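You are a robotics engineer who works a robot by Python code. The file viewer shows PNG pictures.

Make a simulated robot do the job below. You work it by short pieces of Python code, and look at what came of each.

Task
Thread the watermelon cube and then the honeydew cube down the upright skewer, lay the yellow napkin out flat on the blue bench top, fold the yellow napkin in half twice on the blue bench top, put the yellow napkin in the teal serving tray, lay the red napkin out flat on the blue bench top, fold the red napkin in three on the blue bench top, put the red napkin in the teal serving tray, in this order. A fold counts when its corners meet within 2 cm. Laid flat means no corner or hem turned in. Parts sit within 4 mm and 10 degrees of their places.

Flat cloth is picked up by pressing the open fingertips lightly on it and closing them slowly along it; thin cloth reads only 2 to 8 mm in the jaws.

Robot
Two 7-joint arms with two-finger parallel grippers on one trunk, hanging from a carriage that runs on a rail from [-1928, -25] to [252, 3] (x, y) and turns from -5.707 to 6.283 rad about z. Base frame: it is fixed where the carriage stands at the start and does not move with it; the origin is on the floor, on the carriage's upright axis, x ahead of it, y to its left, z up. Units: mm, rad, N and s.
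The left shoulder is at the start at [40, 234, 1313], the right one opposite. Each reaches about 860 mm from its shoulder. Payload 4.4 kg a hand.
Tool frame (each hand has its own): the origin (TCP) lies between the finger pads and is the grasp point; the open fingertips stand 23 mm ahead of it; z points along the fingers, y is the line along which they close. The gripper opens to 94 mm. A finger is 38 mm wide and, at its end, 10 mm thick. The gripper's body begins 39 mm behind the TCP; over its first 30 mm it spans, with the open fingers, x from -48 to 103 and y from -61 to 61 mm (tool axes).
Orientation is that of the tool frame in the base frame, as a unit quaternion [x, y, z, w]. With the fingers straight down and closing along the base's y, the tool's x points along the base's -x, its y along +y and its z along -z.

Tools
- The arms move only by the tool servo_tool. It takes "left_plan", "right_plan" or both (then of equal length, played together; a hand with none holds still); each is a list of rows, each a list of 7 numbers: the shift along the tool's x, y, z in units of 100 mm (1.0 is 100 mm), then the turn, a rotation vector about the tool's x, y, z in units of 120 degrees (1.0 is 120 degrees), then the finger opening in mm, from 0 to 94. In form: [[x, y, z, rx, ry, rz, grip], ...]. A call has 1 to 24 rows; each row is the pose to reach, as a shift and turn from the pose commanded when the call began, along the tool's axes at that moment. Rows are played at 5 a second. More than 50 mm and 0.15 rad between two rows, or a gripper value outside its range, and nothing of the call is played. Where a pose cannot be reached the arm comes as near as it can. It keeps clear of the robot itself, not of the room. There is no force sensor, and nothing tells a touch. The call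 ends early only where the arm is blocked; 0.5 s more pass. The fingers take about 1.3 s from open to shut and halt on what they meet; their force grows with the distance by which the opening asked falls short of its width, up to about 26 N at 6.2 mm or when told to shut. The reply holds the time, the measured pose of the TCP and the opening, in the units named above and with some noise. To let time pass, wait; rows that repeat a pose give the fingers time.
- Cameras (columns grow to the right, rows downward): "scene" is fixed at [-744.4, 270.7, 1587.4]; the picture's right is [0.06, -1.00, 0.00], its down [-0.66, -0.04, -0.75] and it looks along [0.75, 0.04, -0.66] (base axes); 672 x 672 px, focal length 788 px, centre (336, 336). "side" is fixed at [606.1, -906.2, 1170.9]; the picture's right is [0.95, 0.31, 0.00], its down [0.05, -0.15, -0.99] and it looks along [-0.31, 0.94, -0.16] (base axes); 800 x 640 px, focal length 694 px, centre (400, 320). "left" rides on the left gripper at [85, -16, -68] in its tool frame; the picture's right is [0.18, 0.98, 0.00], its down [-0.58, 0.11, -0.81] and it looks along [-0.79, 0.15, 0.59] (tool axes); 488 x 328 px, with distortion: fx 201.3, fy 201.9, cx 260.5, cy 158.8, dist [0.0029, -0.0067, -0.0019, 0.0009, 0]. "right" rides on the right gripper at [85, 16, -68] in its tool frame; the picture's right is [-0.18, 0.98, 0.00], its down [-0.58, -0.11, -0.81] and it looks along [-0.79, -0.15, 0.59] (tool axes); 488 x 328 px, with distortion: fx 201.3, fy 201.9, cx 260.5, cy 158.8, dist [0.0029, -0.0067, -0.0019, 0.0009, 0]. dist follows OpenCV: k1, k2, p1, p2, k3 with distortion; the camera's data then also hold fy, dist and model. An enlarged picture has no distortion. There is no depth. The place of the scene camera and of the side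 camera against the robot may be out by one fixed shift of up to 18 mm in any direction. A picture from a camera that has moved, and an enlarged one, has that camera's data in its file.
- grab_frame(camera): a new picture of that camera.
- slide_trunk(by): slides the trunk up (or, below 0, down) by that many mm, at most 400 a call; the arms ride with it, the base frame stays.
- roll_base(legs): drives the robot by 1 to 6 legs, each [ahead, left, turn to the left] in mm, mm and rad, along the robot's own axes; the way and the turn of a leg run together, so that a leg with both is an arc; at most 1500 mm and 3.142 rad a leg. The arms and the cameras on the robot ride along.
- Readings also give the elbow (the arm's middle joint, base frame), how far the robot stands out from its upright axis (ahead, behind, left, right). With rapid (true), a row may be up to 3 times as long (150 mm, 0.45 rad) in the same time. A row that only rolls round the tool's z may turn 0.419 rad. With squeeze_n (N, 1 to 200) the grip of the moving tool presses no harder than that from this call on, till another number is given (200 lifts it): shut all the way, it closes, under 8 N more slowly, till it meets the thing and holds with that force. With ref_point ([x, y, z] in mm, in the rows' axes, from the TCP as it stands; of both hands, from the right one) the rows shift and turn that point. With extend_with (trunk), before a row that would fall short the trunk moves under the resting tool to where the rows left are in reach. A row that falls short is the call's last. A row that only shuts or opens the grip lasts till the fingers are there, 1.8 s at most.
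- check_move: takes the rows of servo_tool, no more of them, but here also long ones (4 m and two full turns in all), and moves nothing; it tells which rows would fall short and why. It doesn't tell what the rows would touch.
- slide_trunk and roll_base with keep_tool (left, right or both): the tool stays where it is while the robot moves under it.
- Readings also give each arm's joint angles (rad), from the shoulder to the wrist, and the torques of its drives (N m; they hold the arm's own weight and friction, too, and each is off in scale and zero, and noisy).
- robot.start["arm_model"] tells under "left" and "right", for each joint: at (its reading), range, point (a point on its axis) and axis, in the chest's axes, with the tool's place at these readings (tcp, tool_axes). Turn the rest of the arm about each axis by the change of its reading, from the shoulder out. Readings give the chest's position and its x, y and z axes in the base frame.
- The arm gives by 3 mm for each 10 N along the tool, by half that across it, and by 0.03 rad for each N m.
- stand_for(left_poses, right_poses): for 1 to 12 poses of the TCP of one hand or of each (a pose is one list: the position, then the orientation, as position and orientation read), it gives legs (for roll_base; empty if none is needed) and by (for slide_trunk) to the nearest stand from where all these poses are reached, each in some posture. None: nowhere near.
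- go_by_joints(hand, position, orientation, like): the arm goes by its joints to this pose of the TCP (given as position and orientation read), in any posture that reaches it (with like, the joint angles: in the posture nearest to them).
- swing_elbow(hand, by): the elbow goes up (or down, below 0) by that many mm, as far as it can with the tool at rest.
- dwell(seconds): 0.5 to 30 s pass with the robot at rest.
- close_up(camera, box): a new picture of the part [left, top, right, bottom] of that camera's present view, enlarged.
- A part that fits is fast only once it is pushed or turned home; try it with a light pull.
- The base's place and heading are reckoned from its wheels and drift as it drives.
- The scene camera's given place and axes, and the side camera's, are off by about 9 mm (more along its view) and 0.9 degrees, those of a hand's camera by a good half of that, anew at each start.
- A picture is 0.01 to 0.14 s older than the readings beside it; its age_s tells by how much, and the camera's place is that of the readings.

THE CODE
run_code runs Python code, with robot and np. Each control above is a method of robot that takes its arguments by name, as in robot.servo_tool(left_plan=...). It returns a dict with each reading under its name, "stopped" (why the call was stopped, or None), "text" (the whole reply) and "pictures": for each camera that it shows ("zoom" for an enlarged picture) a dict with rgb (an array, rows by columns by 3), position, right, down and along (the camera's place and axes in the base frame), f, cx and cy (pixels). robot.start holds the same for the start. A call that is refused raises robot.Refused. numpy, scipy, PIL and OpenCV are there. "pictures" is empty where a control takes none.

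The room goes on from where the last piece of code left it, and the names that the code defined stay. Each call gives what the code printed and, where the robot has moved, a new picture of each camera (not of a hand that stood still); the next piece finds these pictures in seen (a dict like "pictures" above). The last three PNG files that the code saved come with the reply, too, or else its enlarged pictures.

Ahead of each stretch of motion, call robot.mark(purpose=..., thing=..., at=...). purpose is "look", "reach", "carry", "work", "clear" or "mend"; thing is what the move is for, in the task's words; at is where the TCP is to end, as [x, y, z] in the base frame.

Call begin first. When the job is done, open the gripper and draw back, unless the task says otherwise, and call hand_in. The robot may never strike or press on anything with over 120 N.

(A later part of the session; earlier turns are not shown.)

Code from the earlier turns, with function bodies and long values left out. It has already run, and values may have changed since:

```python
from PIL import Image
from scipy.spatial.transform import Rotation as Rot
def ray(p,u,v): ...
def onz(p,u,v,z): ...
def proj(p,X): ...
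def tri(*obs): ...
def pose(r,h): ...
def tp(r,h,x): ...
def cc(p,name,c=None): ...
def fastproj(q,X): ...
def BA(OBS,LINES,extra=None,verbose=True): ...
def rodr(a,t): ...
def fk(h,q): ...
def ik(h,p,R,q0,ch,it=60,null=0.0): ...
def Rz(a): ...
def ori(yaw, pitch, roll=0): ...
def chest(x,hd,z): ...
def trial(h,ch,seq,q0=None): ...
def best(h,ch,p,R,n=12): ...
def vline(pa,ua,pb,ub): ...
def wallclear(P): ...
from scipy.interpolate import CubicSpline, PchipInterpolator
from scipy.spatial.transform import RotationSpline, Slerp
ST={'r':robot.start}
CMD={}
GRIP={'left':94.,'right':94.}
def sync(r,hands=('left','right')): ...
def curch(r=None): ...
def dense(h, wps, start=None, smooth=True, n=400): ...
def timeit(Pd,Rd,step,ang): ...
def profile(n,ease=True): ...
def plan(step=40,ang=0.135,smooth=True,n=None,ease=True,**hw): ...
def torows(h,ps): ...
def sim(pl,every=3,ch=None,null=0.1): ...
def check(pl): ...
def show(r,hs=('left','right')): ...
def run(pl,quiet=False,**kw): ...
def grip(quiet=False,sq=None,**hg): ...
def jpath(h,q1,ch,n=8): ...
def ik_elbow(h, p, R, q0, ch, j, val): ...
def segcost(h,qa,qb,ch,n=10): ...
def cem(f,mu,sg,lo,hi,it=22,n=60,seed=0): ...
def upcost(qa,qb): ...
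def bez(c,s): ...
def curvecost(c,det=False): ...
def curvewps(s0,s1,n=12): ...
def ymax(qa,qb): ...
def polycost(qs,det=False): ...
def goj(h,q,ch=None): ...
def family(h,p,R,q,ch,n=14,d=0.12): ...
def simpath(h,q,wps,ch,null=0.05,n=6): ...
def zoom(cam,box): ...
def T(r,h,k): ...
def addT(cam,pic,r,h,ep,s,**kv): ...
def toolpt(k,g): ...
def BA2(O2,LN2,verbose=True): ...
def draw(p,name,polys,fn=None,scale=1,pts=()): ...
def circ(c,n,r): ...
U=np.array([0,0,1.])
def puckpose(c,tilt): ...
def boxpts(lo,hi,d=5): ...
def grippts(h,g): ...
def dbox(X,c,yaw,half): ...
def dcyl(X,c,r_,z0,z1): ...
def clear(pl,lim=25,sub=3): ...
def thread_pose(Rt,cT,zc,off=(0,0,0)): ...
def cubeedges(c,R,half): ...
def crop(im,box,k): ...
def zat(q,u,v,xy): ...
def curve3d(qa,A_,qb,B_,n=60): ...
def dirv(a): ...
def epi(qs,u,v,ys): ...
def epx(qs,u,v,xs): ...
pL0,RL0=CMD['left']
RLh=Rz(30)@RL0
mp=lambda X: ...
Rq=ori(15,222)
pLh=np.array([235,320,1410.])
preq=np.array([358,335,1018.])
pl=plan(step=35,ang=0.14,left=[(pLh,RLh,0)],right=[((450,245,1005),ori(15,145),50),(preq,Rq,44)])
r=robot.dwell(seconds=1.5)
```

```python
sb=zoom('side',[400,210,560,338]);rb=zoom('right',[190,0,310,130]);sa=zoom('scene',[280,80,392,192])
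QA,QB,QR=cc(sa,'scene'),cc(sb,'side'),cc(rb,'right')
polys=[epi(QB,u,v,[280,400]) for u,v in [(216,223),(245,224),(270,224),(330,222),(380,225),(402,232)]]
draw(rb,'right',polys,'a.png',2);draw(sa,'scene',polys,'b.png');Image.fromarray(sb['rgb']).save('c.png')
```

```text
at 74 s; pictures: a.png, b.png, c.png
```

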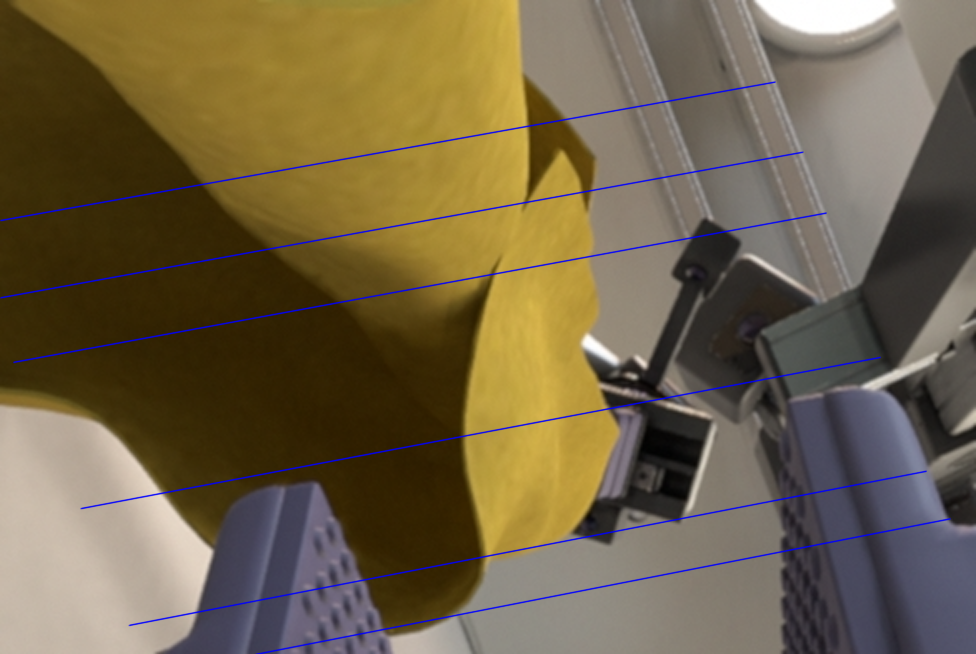

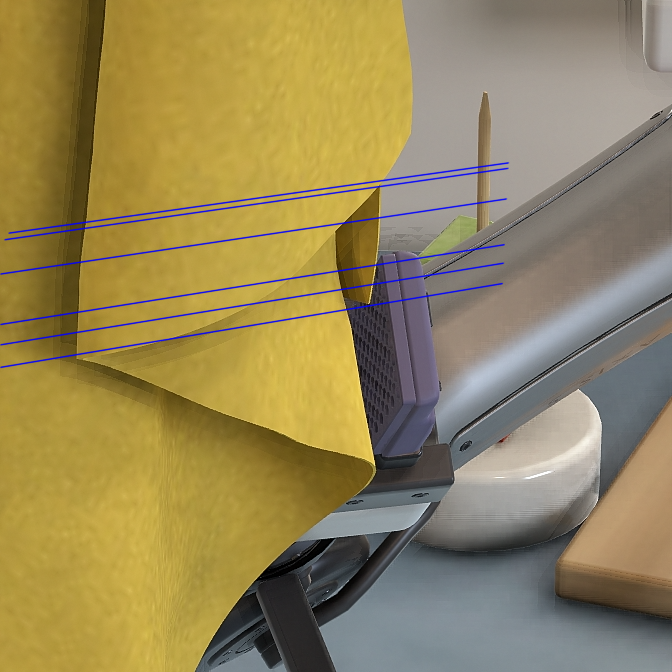

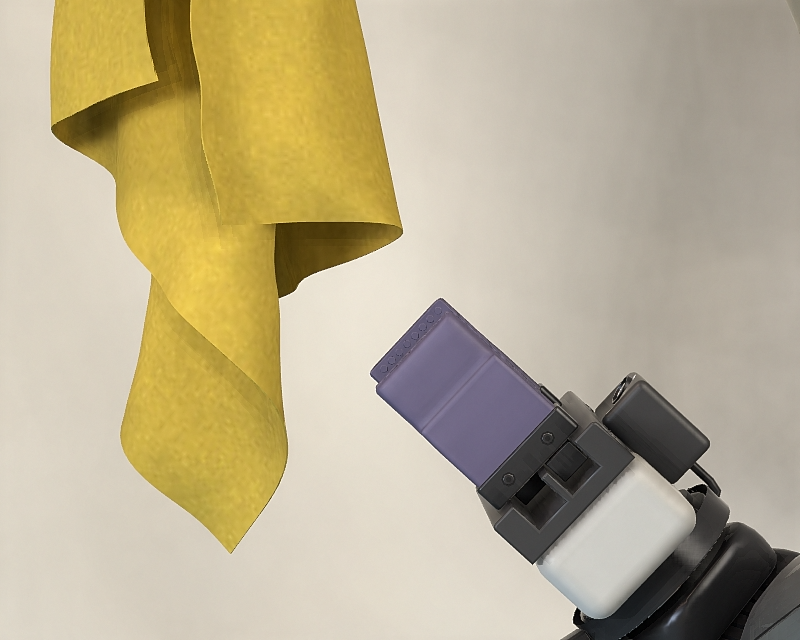

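```python
for a_,b_ in [((281,75),(221,223)),((249,133),(275,224)),((232,218),(335,222)),((243,278),(383,225)),((215,313),(403,232))]:
    print(*tri((QR,*a_),(QB,*b_)))
print('Q',*tri((QA,369,305),(QB,221,223)),'P',*tri((QA,411,133),(QB,158,80)),'k',*tri((QA,375,470),(QB,160,288)))
print('ridge',[onz(QR,u,v,1070) for u,v in [(262,100),(240,140),(160,135)]], epi(QB,275,230,[320,335,350]))
print('rear', *tri((QR,50,208),(QB,297,290)))
```

```text
[ 277.4  310.8 1077.3] [1.1 1.1]
[ 291.5  326.4 1075.3] [1.2 1.2]
[ 311.   340.5 1075.9] [0.8 0.8]
[ 328.6  344.3 1075.2] [0.5 0.5]
[ 334.4  355.6 1072.1] [0.3 0.3]
Q [ 276.2  310.8 1076.4] [0.4 0.4] P [ 254.8  300.6 1128.3] [0.1 0.1] k [ 252.5  308.8 1049.8] [3.1 3.1]
ridge [array([ 286. ,  319.2, 1070. ]), array([ 293.1,  329.1, 1070. ]), array([ 281.5,  350. , 1070. ])] [array([ 294.3,  320. , 1074.1]), array([ 290.5,  335. , 1073. ]), array([ 286.7,  350. , 1072. ])]
rear [ 291.9  380.3 1048.5] [4. 4.]
at 74 s; pictures: none, as the robot has not moved
```

```python
Rq=ori(30,222);q1=np.array([317,341.5,1072.])
pl=plan(step=16,ang=0.1,right=[(q1+[8,2,-38],Rq,26),(q1,Rq,24)]);sim(pl);check(pl)
r=run(pl)
sb=zoom('side',[400,210,560,338]);rb=zoom('right',[190,20,340,170]);sa=zoom('scene',[280,70,392,182])
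```

```text
right 7 rows
  2 [ 328.5  343.3 1029.9] e0.0 m0.15 [ 0.17  0.39 -0.63  1.28  2.71 -1.83 -1.8 ] [ 549.3  124.9 1057.8]
  5 [ 317.7  341.9 1066.4] e0.0 m0.17 [ 0.14  0.38 -0.56  1.42  2.69 -1.77 -1.68] [ 546.4  115.6 1054.6]
  6 [ 317.   341.5 1072. ] e0.0 m0.18 [ 0.13  0.37 -0.54  1.44  2.68 -1.76 -1.66] [ 544.5  112.4 1053.2]
every row is in reach
right [ 317.4  342.1 1071.7] dev [ 0.4  0.6 -0.3] 0.004 grip 24.0 q [ 0.16  0.41 -0.61  1.44  2.73 -1.74 -1.71] elb [557.6, 120.1, 1059.6]
t 76.2 chest [188.4, 2.4, 1401.3] stopped None
at 76 s; pictures: scene, right, side, 165_zoom.png, 166_zoom.png, 167_zoom.png
```

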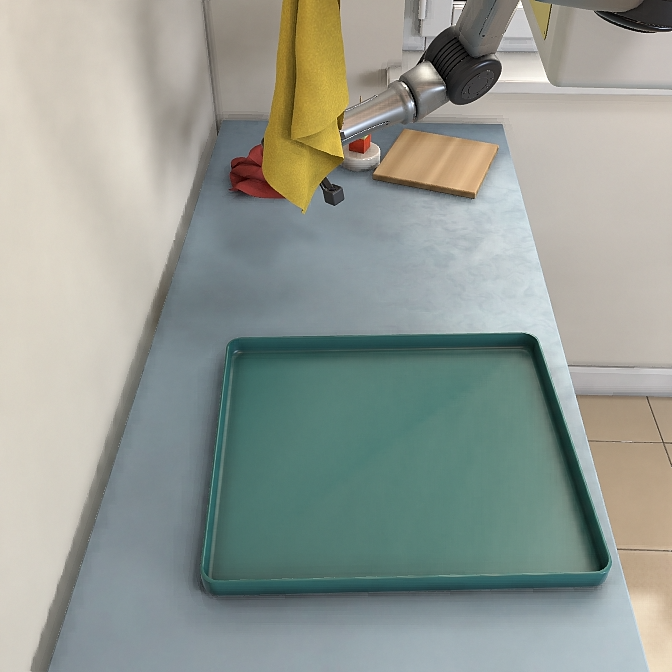

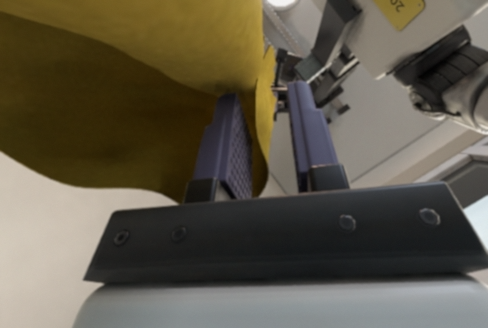

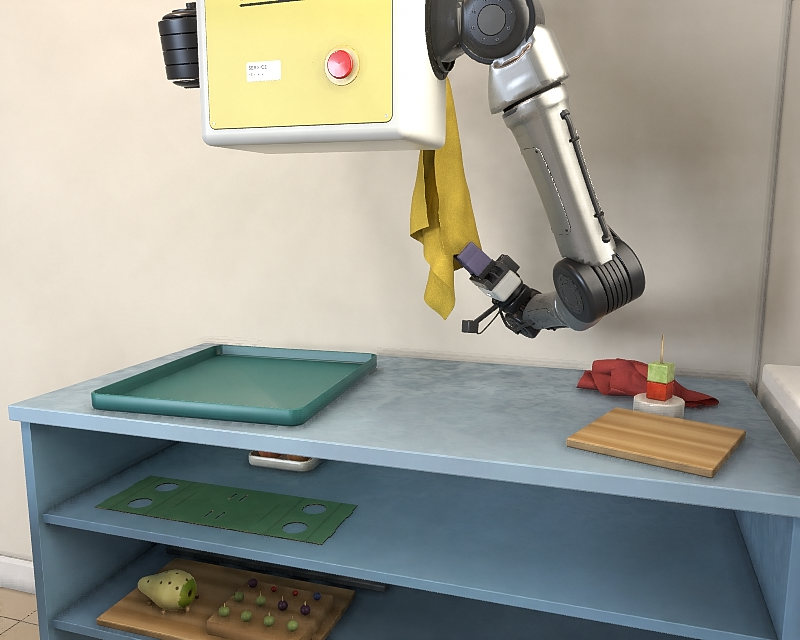

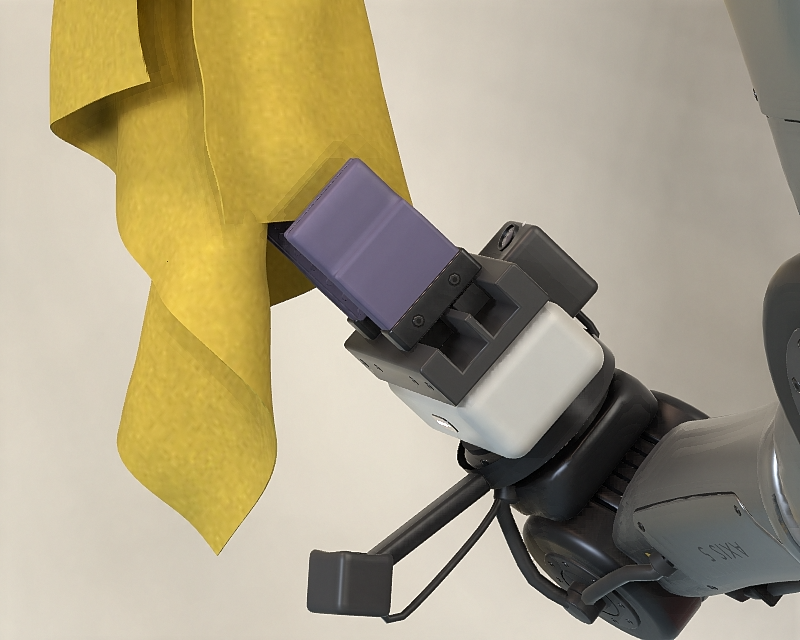

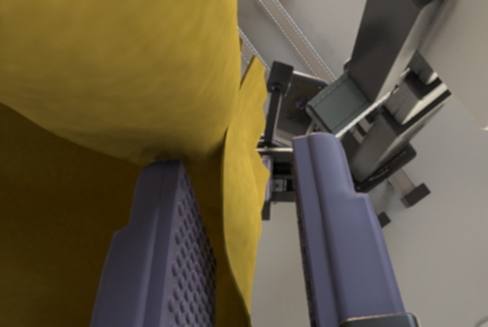

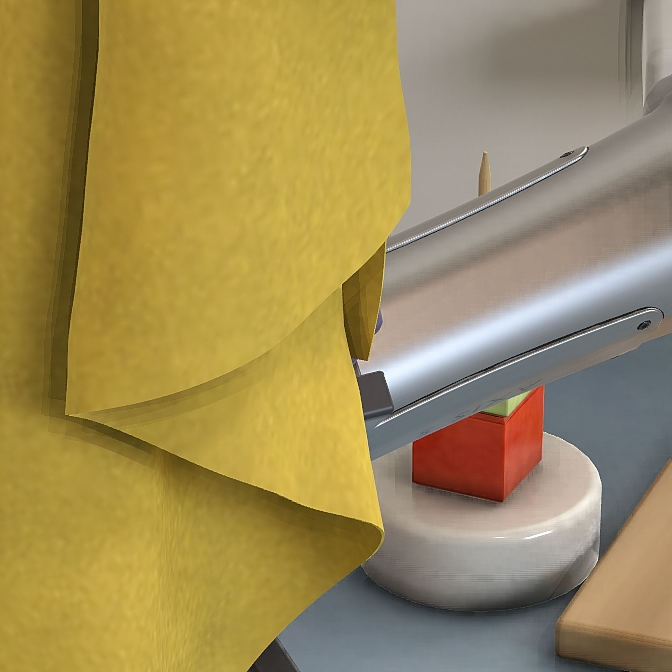

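```python
out=dirv(-60);fwd=dirv(210)
q2=q1+22*out+4*fwd;q3=q1+30*out+30*fwd+[0,0,4]
r=run(plan(step=11,right=[(q2,Rq,10),(q3,ori(35,218),9)]))
sb=zoom('side',[400,210,560,338]);rb=zoom('right',[190,20,340,170])
```

```text
right [ 307.   300.2 1075.7] dev [ 1.  -0.3 -0.3] 0.004 grip 9.1 q [ 0.12  0.46 -0.65  1.57  2.66 -1.71 -1.7 ] elb [570.3, 102.2, 1062.3]
t 78.1 chest [188.3, 2.5, 1401.6] stopped None
at 78 s; pictures: scene, right, side, 170_zoom.png, 171_zoom.png
```

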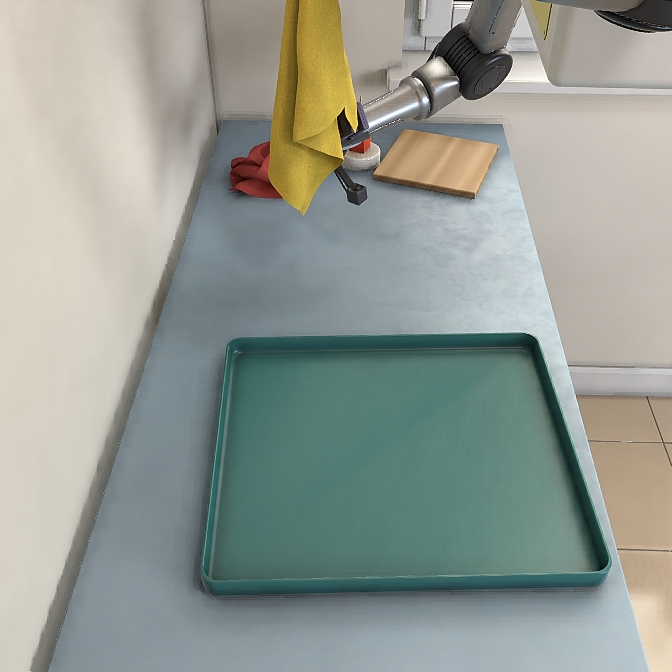

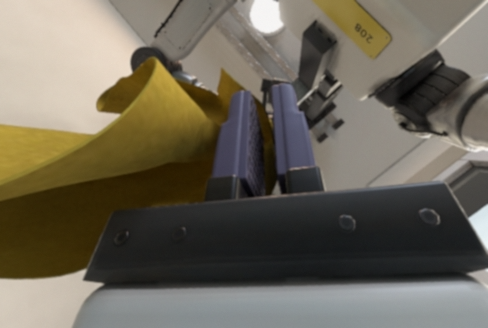

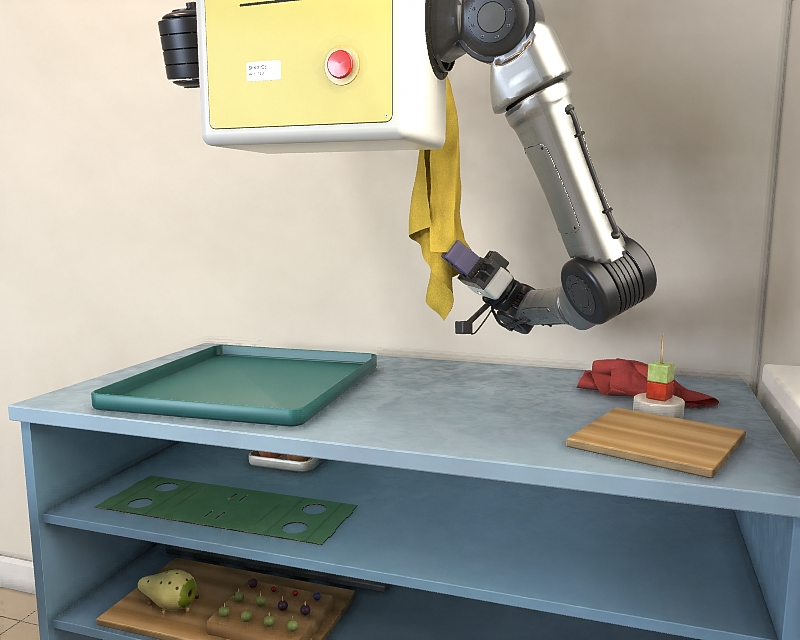

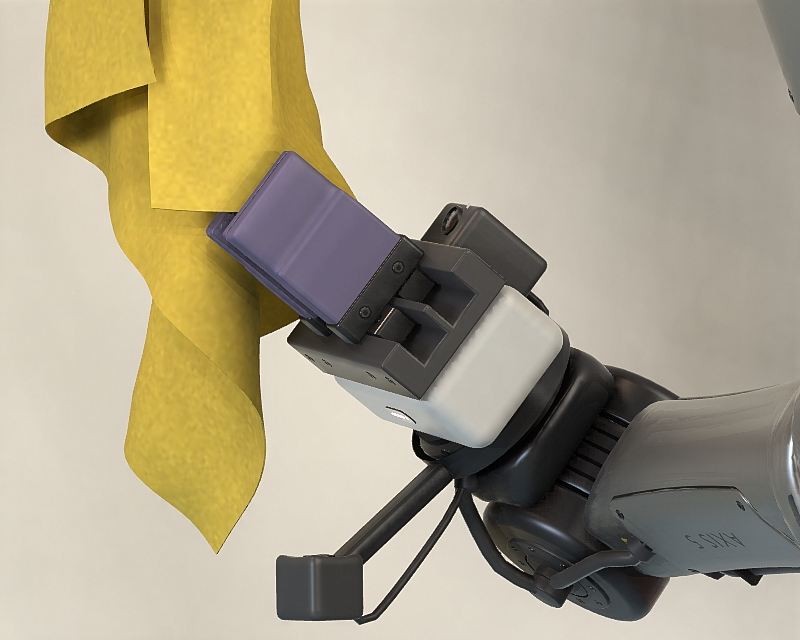

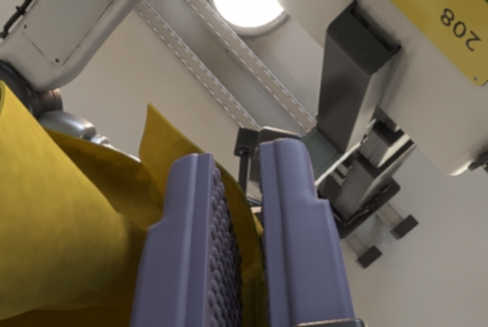

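```python
Qn,e=tri((cc(rb,'right'),149,104),(cc(sb,'side'),152,208));p,R=pose(ST['r'],'right');print(Qn,e,R.T@(Qn-p))
d=Qn-p;d[2]=0;n_=np.linalg.norm(d);d/=n_;yq=np.degrees(np.arctan2(-d[1],-d[0]));print(n_,yq)
q4=CMD['right'][0]+d*(n_-22);q4[2]=Qn[2]-1
r=run(plan(step=9,right=[((CMD['right'][0]+q4)/2,ori(28,218),17),(q4,ori(yq,218),17)]))
sb=zoom('side',[400,210,560,338]);rb=zoom('right',[190,20,340,170])
```

```text
[ 256.6  292.2 1083.3] [1.1 1.1] [ 22.4 -22.2  40.8]
51.02576415018975 9.031432829980089
right [ 278.5  295.3 1082.1] dev [ 1.1 -0.7 -0.2] 0.005 grip 17.0 q [-0.11  0.37 -0.47  1.73  2.56 -1.38 -1.86] elb [544.8, 28.8, 1046.3]
t 80.6 chest [189.2, 3.4, 1401.9] stopped None
at 81 s; pictures: scene, right, side, 174_zoom.png, 175_zoom.png
```

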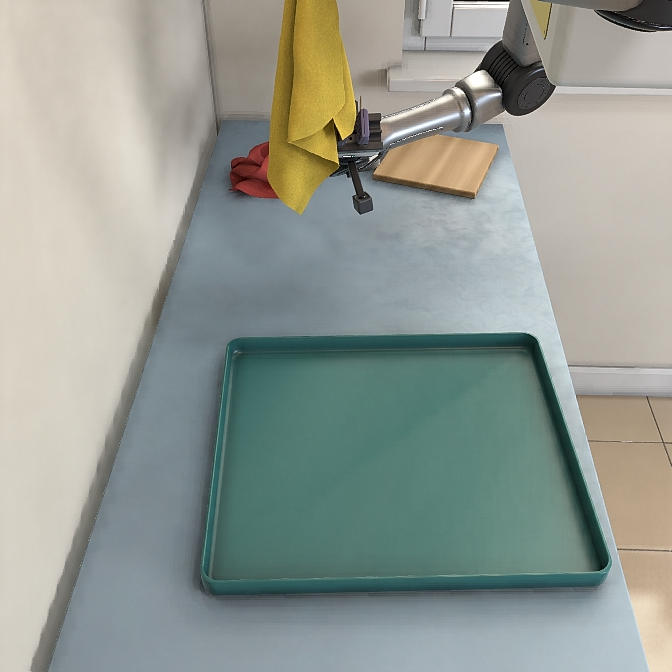

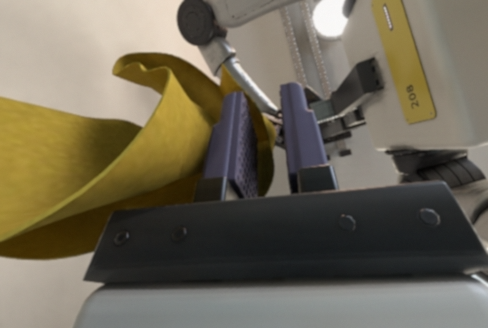

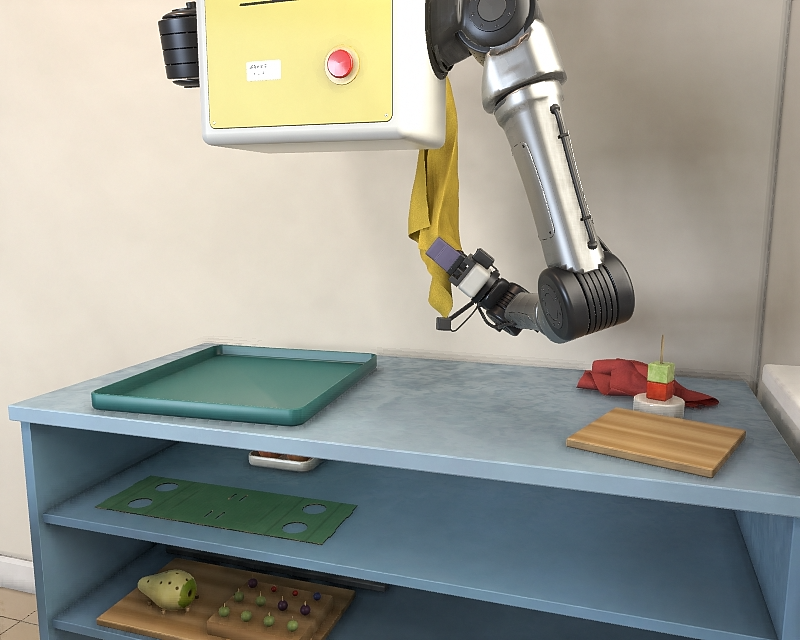

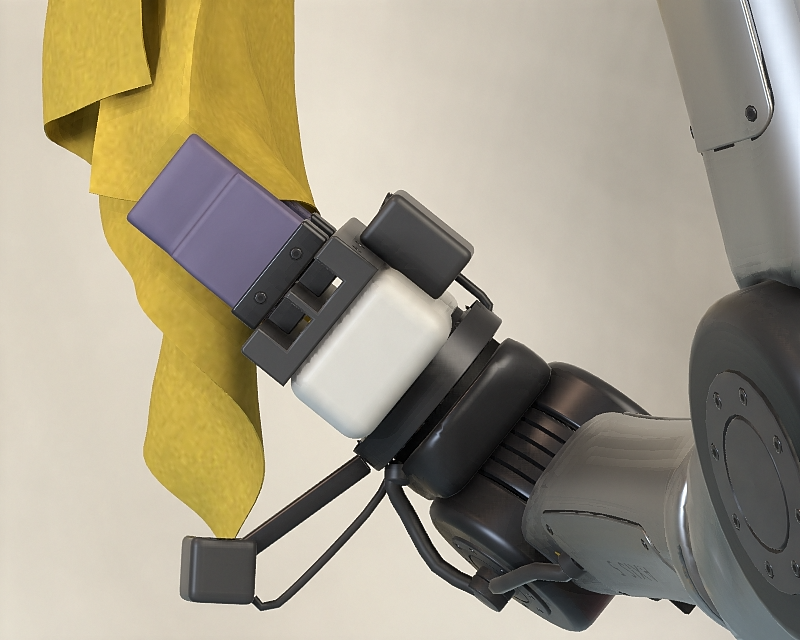

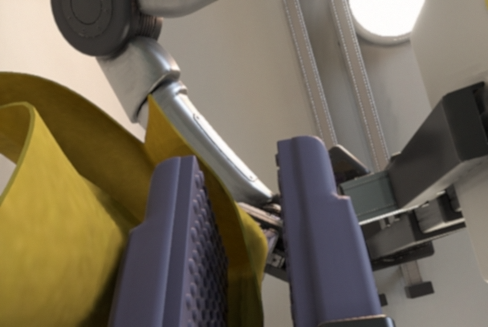

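```python
r=grip(right=0,sq=200)
def tilted(yaw,pitch,camside):
    # fingers along heading yaw, pitch below level, pad plane through the level line across; camside=+1: camera to the left of the heading
    z=dirv(yaw)*np.cos(np.radians(pitch))-U*np.sin(np.radians(pitch));x=dirv(yaw+90*camside)
    return np.stack([x,np.cross(z,x),z],1)
RLc=tilted(-20,55,-1);RRc=tilted(212,55,1)
print(RLc[:,0],RLc[:,1],RRc[:,0],RRc[:,1])
pl=plan(step=32,ang=0.13,left=[((200,380,1300),None,0),((170,440,1200),RLc,0)],right=[((370,350,1130),None,0),((455,440,1200),RRc,0)])
def mid(Ra,Rb,s): return Slerp([0,1],Rot.from_matrix([Ra,Rb]))(s).as_matrix()
pl=plan(step=32,ang=0.13,left=[((200,380,1300),mid(CMD['left'][1],RLc,.5),0),((170,440,1200),RLc,0)],right=[((375,350,1130),mid(CMD['right'][1],RRc,.5),0),((455,440,1200),RRc,0)])
print([round(np.linalg.norm(a_[0]-b_[0])) for a_,b_ in zip(pl['left'],pl['right'])]);clear(pl,60);sim(pl);check(pl)
```

```text
right [ 278.4  295.1 1082. ] dev [ 1.  -0.9 -0.3] 0.003 grip 1.6 q [-0.1   0.37 -0.47  1.73  2.56 -1.38 -1.86] elb [544.8, 28.8, 1046.3]
t 81.8 chest [189.1, 3.3, 1401.9] stopped None
[-0.3 -0.9  0. ] [-0.8  0.3 -0.6] [ 0.5 -0.8  0. ] [-0.7 -0.4  0.6]
[323, 310, 297, 285, 274, 265, 257, 251, 247, 245, 244, 246, 249, 255, 262, 272, 280, 285]
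left clearances {}
right clearances {'wally': (48.0, 18)}
left 18 rows
  2 [ 224.5  337.1 1377.6] e0.0 m0.34 [ 1.76  0.31 -1.32  2.18  1.71 -1.52  1.12] [-125.3  405.  1477.1]
  5 [ 212.4  357.7 1339.6] e0.0 m0.34 [ 1.69  0.39 -1.4   2.17  1.69 -1.4   1.11] [-155.7  401.6 1449.6]
  8 [ 200.6  378.9 1301.9] e0.0 m0.37 [ 1.6   0.46 -1.44  2.15  1.67 -1.31  1.08] [-181.5  395.4 1416.9]
  11 [ 189.1  400.7 1264.4] e0.0 m0.42 [ 1.5   0.53 -1.47  2.09  1.67 -1.23  1.03] [-203.1  386.  1382. ]
  14 [ 178.   423.2 1227.1] e0.0 m0.50 [ 1.4   0.57 -1.47  2.01  1.69 -1.16  0.97] [-218.9  374.3 1348. ]
  17 [ 170.  440. 1200.] e0.0 m0.58 [ 1.32  0.6  -1.45  1.94  1.73 -1.12  0.91] [-226.4  365.2 1323.3]
right 18 rows
  2 [ 309.   308.9 1094.6] e0.0 m0.43 [-0.14  0.51 -0.39  1.89  2.44 -1.18 -1.56] [ 595.7   20.4 1068.4]
  5 [ 344.2  328.4 1111.7] e0.0 m0.49 [-0.1   0.72 -0.37  2.03  2.28 -0.99 -1.15] [ 661.4   37.9 1110.8]
  8 [ 376.8  351.4 1131.2] e0.0 m0.41 [ 0.05  0.94 -0.44  2.1   2.1  -0.93 -0.69] [ 717.8   78.5 1171. ]
  11 [ 407.3  379.2 1153.6] e0.0 m0.41 [ 0.33  1.05 -0.56  2.1   1.95 -1.08 -0.24] [ 741.6  127.1 1220.9]
  14 [ 435.6  412.6 1179.3] e0.0 m0.51 [ 0.65  1.03 -0.71  2.    1.87 -1.41  0.09] [ 735.9  183.1 1248.3]
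  17 [ 455.  440. 1200.] e0.0 m0.36 [ 0.89  0.98 -0.86  1.87  1.86 -1.65  0.25] [ 722.9  229.  1273.9]
every row is in reach
at 83 s; pictures: scene, right, side
```

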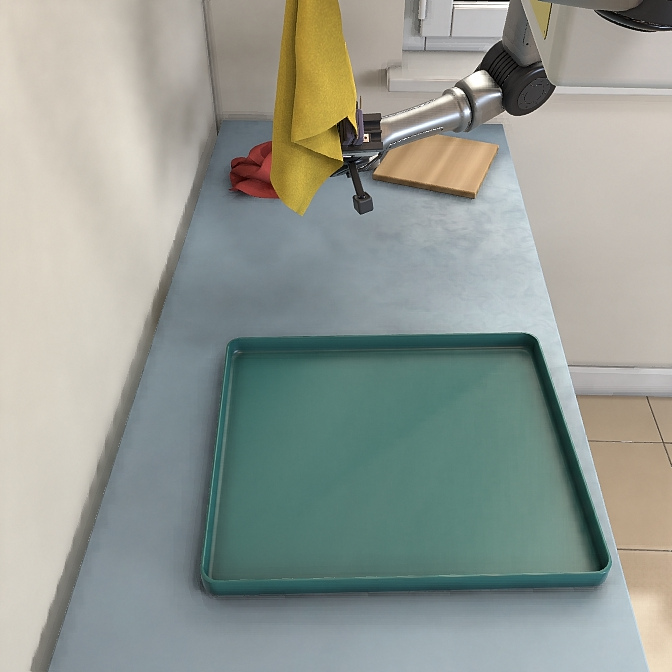

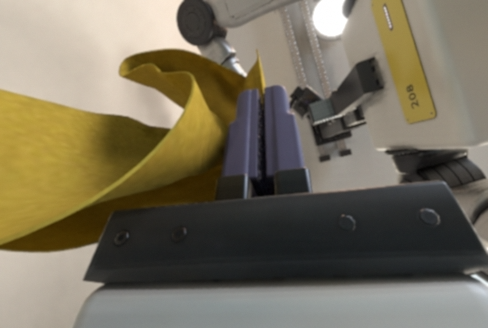

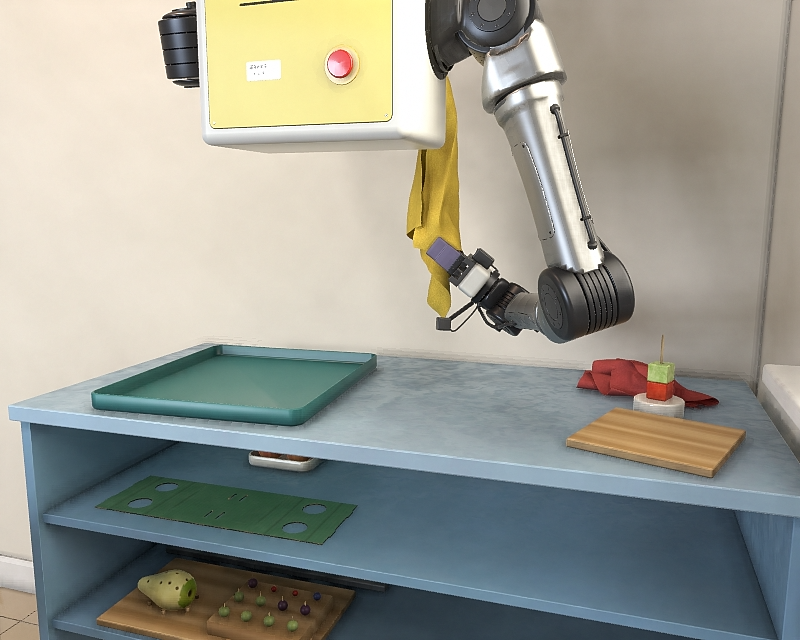

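```python
robot.mark(purpose='work',thing='yellow napkin',at=[455,440,1200])
r=run(pl)
sb=zoom('side',[360,140,680,396])
```

```text
left [ 171.3  441.8 1200.8] dev [1.3 1.8 0.8] 0.004 grip 2.0 q [ 1.17  0.56 -1.26  1.92  1.64 -1.27  0.93] elb [-215.2, 359.1, 1279.3]
right [ 456.1  439.3 1198.8] dev [ 1.1 -0.7 -1.2] 0.001 grip 1.6 q [ 0.93  1.   -0.93  1.87  1.88 -1.62  0.24] elb [726.9, 224.9, 1284.4]
t 87.1 chest [189.2, 3.2, 1402.0] stopped None
at 87 s; pictures: scene, right, left, side, 181_zoom.png
```

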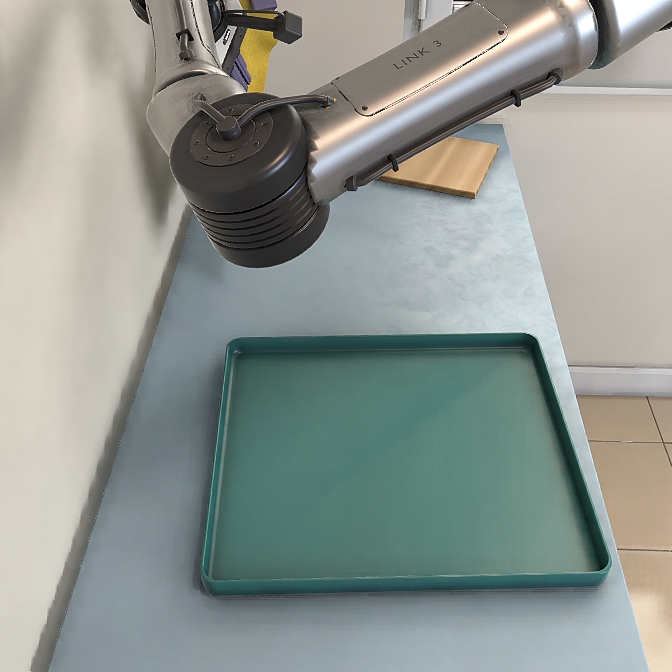

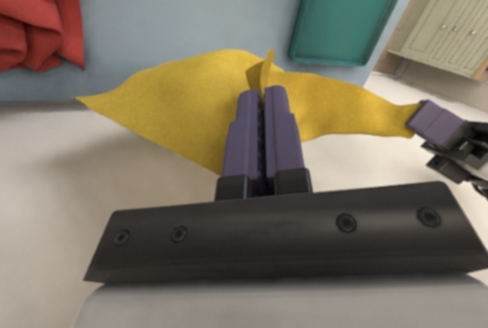

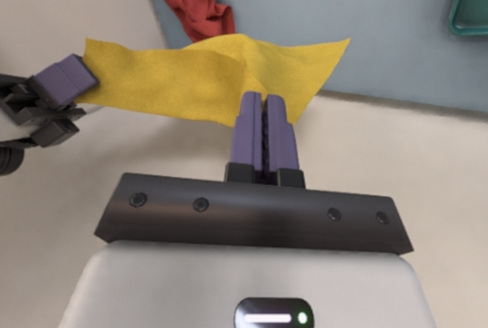

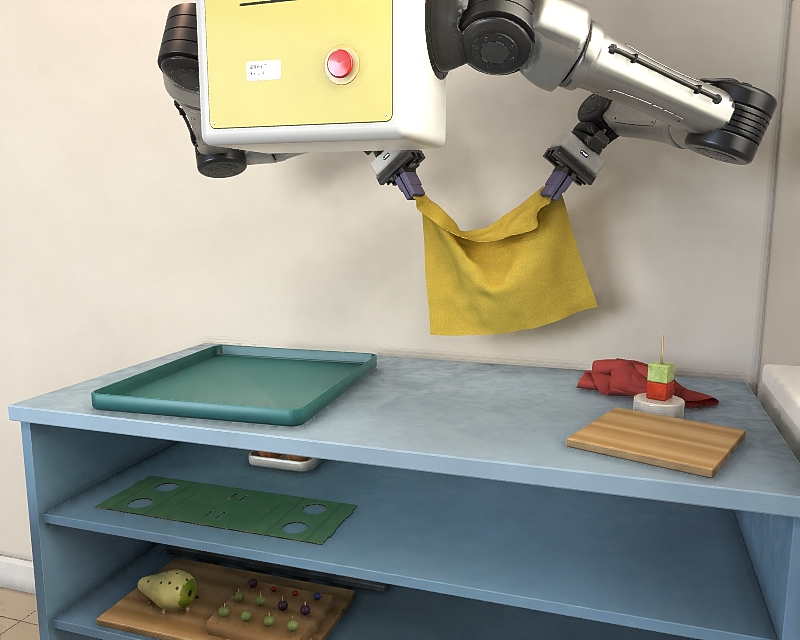

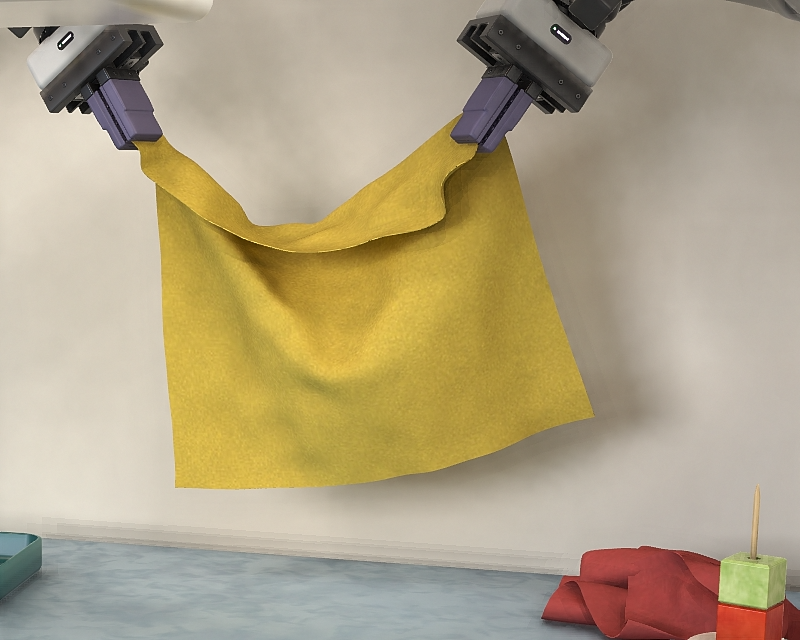

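```python
S=seen;QB=cc(sb,'side');QL=cc(S['left'],'left');QR=cc(S['right'],'right')
Pc=tri((QB,176,487),(QL,350,38));Dc=tri((QB,594,416),(QR,76,98));Qc=tri((QB,443,217),(QL,86,39))
print(Pc,Dc,Qc,np.linalg.norm(Pc[0]-Dc[0]))
print('A',tp(ST['r'],'left',(6,0,15)),'right pad',tp(ST['r'],'right',(-19,0,20)),tp(ST['r'],'right',(0,0,0)))
for u,v in [(255,224),(320,222),(300,251),(505,138),(158,190)]: print(epi(QB,u,v,[450]))
```

```text
(array([210.4, 454.4, 899.4]), array([0.5, 0.5])) (array([537. , 519.9, 966.3]), array([2.5, 2.5])) (array([ 436.9,  399.3, 1147.4]), array([21.7, 21.7])) 339.7760330417403
A [ 177.3  433.2 1188.5] right pad [ 436.3  449.4 1182.4] [ 456.1  439.3 1198.8]
[array([ 274.7,  450. , 1117.9])]
[array([ 327.4,  450. , 1120.2])]
[array([ 311.8,  450. , 1097.1])]
[array([ 468. ,  450. , 1185.2])]
[array([ 193.4,  450. , 1144.3])]
at 87 s; pictures: none, as the robot has not moved
```

```python
RLe=tilted(-15,62,-1);RRe=tilted(205,42,1)
wl=[((150,450,1140),RLc,0),((148,395,1098),RLc,0),((146,250,972),mid(RLc,RLe,.5),0),((146,150,892),RLe,0),((146,113,858),RLe,0)]
wr=[((468,462,1108),RRc,0),((470,415,1066),RRc,0),((471,280,958),mid(RRc,RRe,.5),0),((472,188,888),RRe,0),((472,152,858),RRe,0)]
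def plan2(wl,wr,step=30,ang=0.13,ease=True,n=None):
    # both hands pass their waypoints together
    W={'left':wl,'right':wr};P={};Rr={};G={};d=0
    for h in W:
        P[h]=np.array([CMD[h][0]]+[w[0] for w in W[h]],float);Rr[h]=Rot.from_matrix([CMD[h][1]]+[w[1] for w in W[h]]);G[h]=[GRIP[h]]+[w[2] for w in W[h]]
        d=np.maximum(d,np.maximum(np.linalg.norm(np.diff(P[h],axis=0),axis=1)/step,(Rr[h][:-1].inv()*Rr[h][1:]).magnitude()/ang))
    s=np.r_[0,np.cumsum(d+1e-3)]
    if n is None:
        n=1
        while profile(n,ease)[1]<s[-1]*1.04: n+=1
    t=np.clip(profile(n,ease)[0]*s[-1],0,s[-1])
    return {h:list(zip(PchipInterpolator(s,P[h])(t),Slerp(s,Rr[h])(t).as_matrix(),np.interp(t,s,G[h]))) for h in W}
pl=plan2(wl,wr,step=28);clear(pl,50);sim(pl,4);check(pl)
```

```text
left clearances {'tray': (13.2, 22), 'bench': (14.0, 22)}
right clearances {'wally': (26.2, 4), 'bench': (16.2, 22), 'skewer': (43.4, 21), 'board': (19.9, 22)}
left 22 rows
  3 [ 150.2  450.  1142.4] e0.0 m0.64 [ 1.09  0.61 -1.31  1.87  1.6  -1.2   0.8 ] [-230.7  338.7 1258.1]
  7 [ 147.5  371.9 1078.9] e0.0 m0.46 [ 0.95  0.67 -1.4   2.05  1.39 -1.09  0.92] [-250.5  304.4 1223.4]
  11 [ 146.2  294.6 1010.6] e0.0 m0.37 [ 0.77  0.69 -1.5   2.15  1.08 -1.02  1.06] [-256.6  264.1 1181.5]
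  15 [146.  215.4 944.4] e0.0 m0.36 [ 0.55  0.68 -1.57  2.16  0.75 -1.    1.18] [-253.8  210.1 1136.5]
  19 [146.  135.6 879.2] e0.0 m0.44 [ 0.31  0.65 -1.6   2.07  0.45 -0.96  1.24] [-245.   144.1 1099.6]
  21 [146. 113. 858.] e0.0 m0.49 [ 0.24  0.64 -1.6   2.02  0.39 -0.92  1.24] [-241.6  123.6 1091.5]
right 22 rows
  3 [ 467.8  462.  1110.9] e0.0 m0.50 [ 0.88  0.95 -1.05  1.7   1.8  -1.51  0.05] [ 715.7  231.9 1262.2]
  7 [ 470.3  394.3 1048.6] e0.0 m0.68 [ 0.73  1.06 -1.12  1.83  1.76 -1.32  0.02] [ 737.9  186.  1255.2]
  11 [470.7 321.8 990.6] e0.0 m0.61 [ 0.54  1.13 -1.16  1.9   1.74 -1.12 -0.05] [ 751.6  143.2 1249.3]
  15 [471.4 248.4 934. ] e0.0 m0.61 [ 0.34  1.16 -1.2   1.9   1.76 -0.93 -0.17] [ 756.4  107.3 1240. ]
  19 [472.  174.2 876.7] e0.0 m0.70 [ 0.15  1.13 -1.22  1.81  1.83 -0.78 -0.37] [ 751.2   75.2 1220.7]
  21 [472. 152. 858.] e0.0 m0.73 [ 0.09  1.11 -1.22  1.78  1.83 -0.75 -0.42] [ 747.4   65.9 1212.4]
every row is in reach
at 88 s; pictures: scene, side
```

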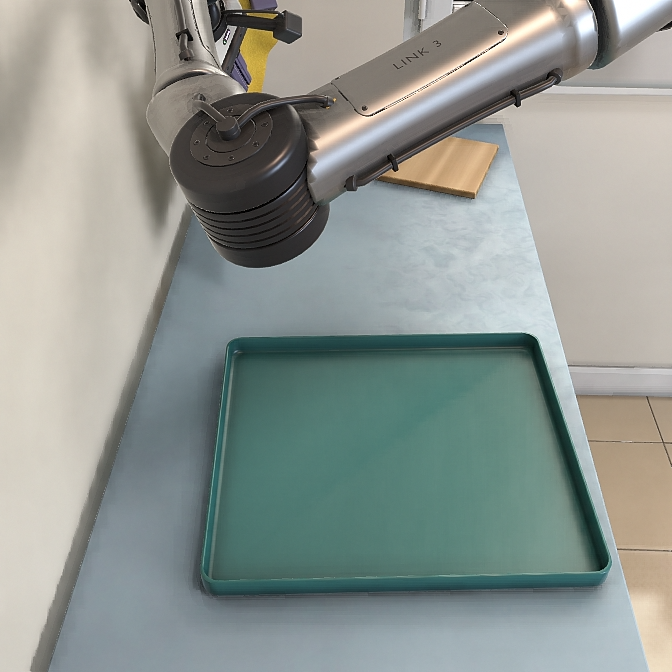

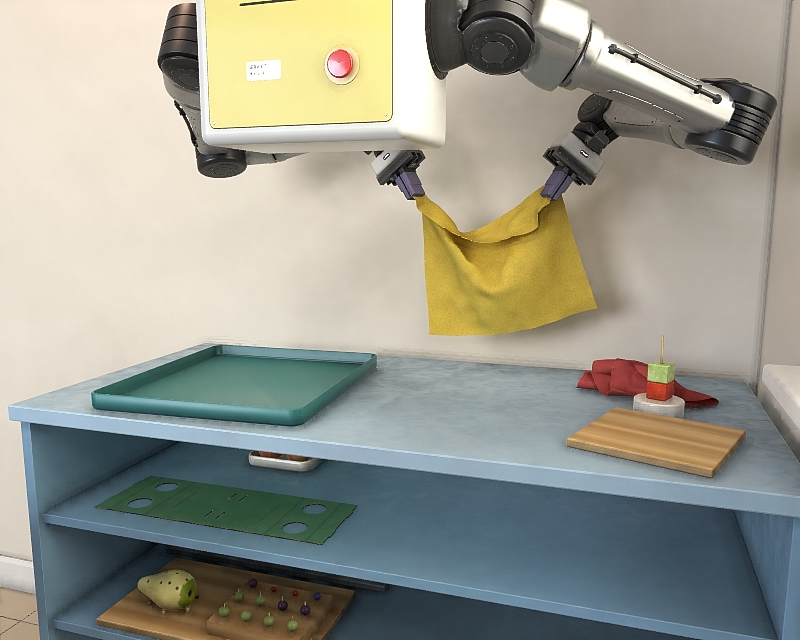

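```python
robot.mark(purpose='carry',thing='yellow napkin',at=[472,152,858])
pl=plan2(wl[:-1],wr[:-1],step=28)
r=run(pl)
sb=zoom('side',[350,270,630,494]);sa=zoom('scene',[210,160,480,430])
```

```text
left [147.2 149.2 892.8] dev [ 1.2 -0.8  0.8] 0.005 grip 2.0 q [ 0.39  0.65 -1.64  2.1   0.48 -0.96  1.28] elb [-245.7, 161.2, 1107.6]
right [472.4 187.3 889.4] dev [ 0.4 -0.7  1.4] 0.005 grip 1.6 q [ 0.13  1.14 -1.14  1.83  1.81 -0.84 -0.34] elb [752.9, 73.7, 1222.7]
t 92.6 chest [189.1, 3.4, 1402.1] stopped None
at 93 s; pictures: scene, right, left, side, 186_zoom.png, 187_zoom.png
```

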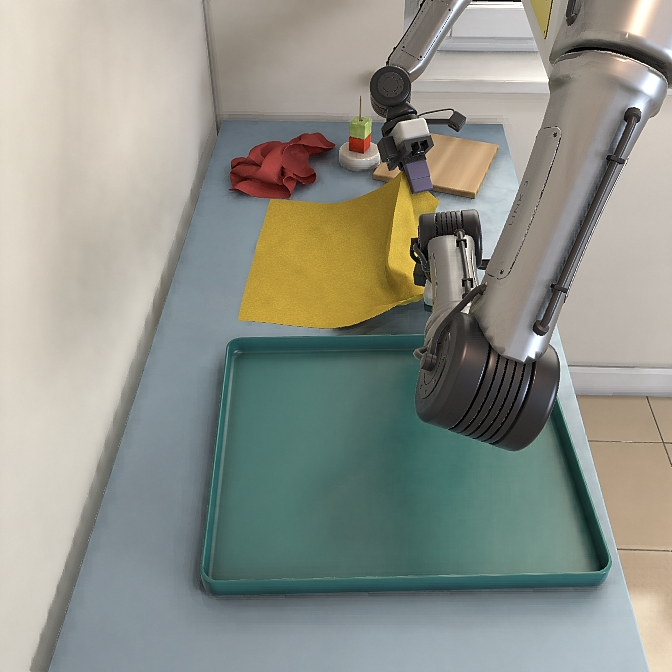

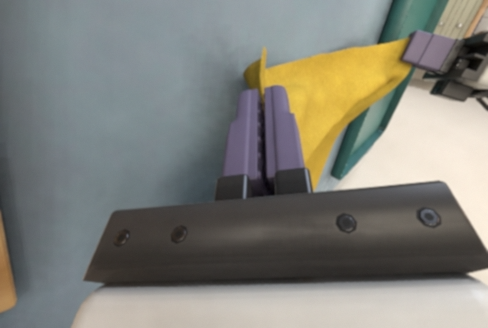

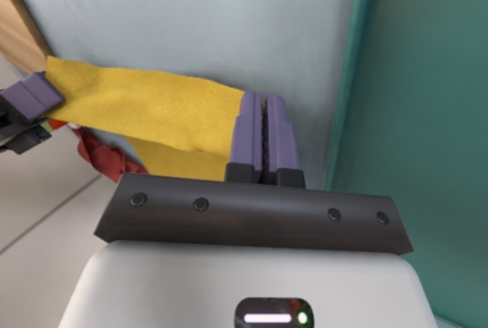

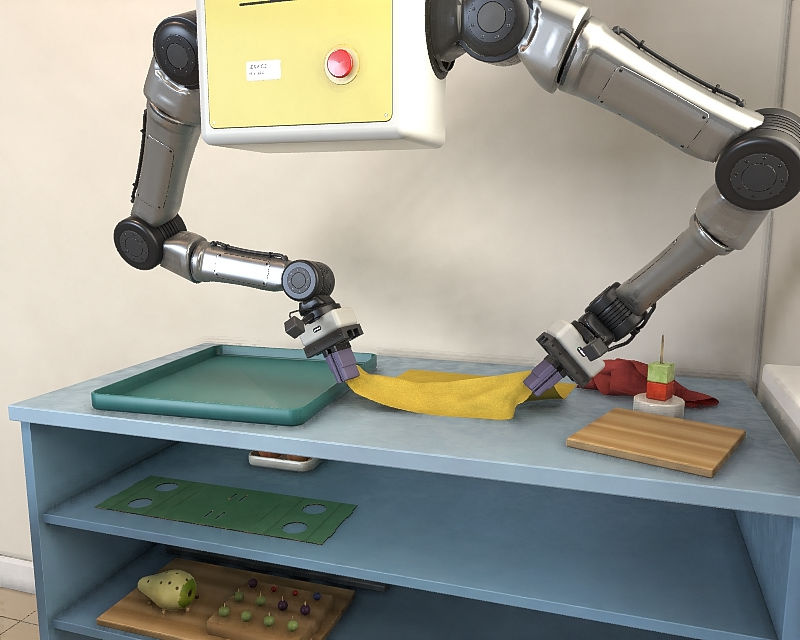

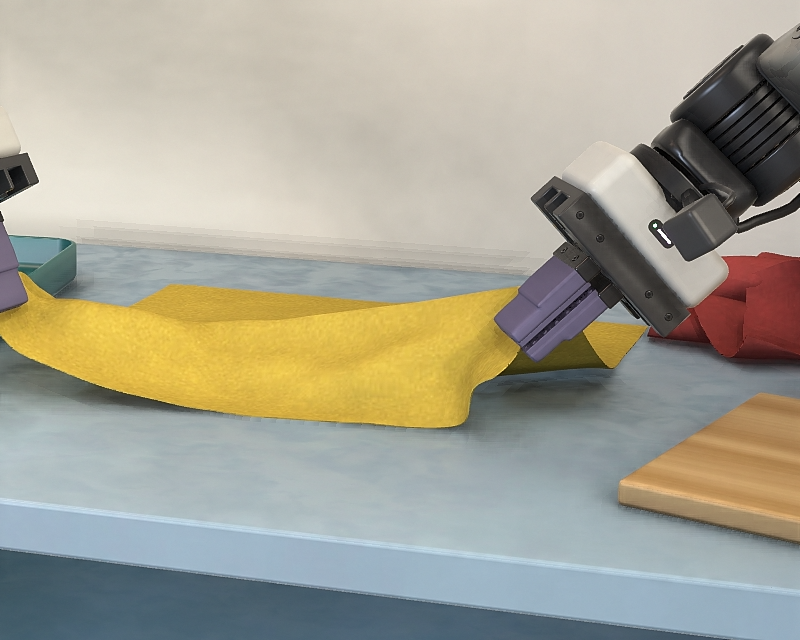

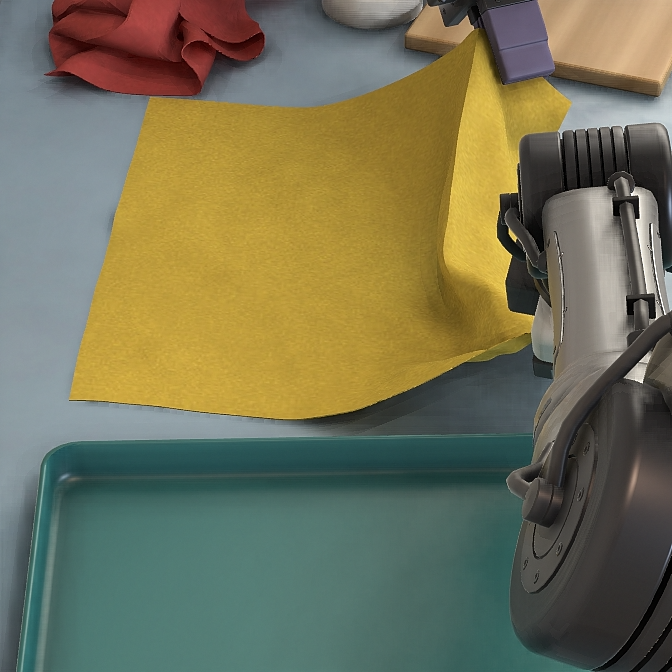

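```python
S=seen;QB=cc(sb,'side');QA=cc(sa,'scene');QL=cc(S['left'],'left');QR=cc(S['right'],'right')
Pc=tri((QA,70,400),(QB,171,284));Dc=tri((QA,149,97),(QB,644,326));print(Pc,Dc,np.linalg.norm(Pc[0]-Dc[0]))
print('Q',tri((QA,571,103),(QB,465,424)),tri((QR,265,46),(QB,465,424)))
print('right hem',curve3d(QA,[(310,107),(370,92),(420,70),(476,29)],QB,[(644,326),(612,368),(590,340),(517,287)]))
print(onz(QA,300,419,820))
```

```text
(array([162.9, 461. , 819.8]), array([0.3, 0.3])) (array([508.5, 451.5, 820.7]), array([0.8, 0.8])) 345.72261234233963
Q (array([445.9, 142.6, 846.8]), array([14.9, 14.9])) (array([431.7, 150.6, 836.7]), array([7.2, 7.2]))
(310, 107) [607.2 361.9] [495.3 332.1 824.6] 0.0
(370, 92) [609.1 364.3] [500.6 288.6 835.1] 0.1
(420, 70) [561.1 319. ] [474.7 253.4 869.6] 0.0
(476, 29) [640.3 330.8] [523.6 213.8 876.1] 0.4
right hem [[495.3 332.1 824.6]
 [500.6 288.6 835.1]
 [474.7 253.4 869.6]
 [523.6 213.8 876.1]]
[151.2 320.8 820. ]
at 93 s; pictures: none, as the robot has not moved
```

```python
wl=[((141,122,886),RLe,0),((139,116,866),RLe,0),((139,111,854),RLe,0)]
wr=[((480,160,888),RRe,0),((482,155,868),RRe,0),((483,150,852),RRe,0)]
pl=plan2(wl,wr,step=14);clear(pl,20)
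r=run(pl)
sb=zoom('side',[310,290,610,470]);sa=zoom('scene',[210,160,480,430])
```

```text
left clearances {'tray': (5.4, 7), 'bench': (10.0, 7)}
right clearances {'bench': (10.2, 7), 'board': (10.5, 7)}
left [141.1 110.2 855. ] dev [ 2.1 -0.8  1. ] 0.004 grip 2.0 q [ 0.3   0.64 -1.67  2.02  0.37 -0.88  1.29] elb [-245.5, 136.0, 1095.8]
right [483.3 148.9 852. ] dev [ 0.3 -1.1  0. ] 0.007 grip 1.6 q [ 0.04  1.11 -1.15  1.75  1.84 -0.78 -0.47] elb [745.0, 56.2, 1207.6]
t 94.4 chest [188.2, 2.2, 1400.6] stopped None
at 94 s; pictures: scene, right, left, side, 190_zoom.png, 191_zoom.png
```

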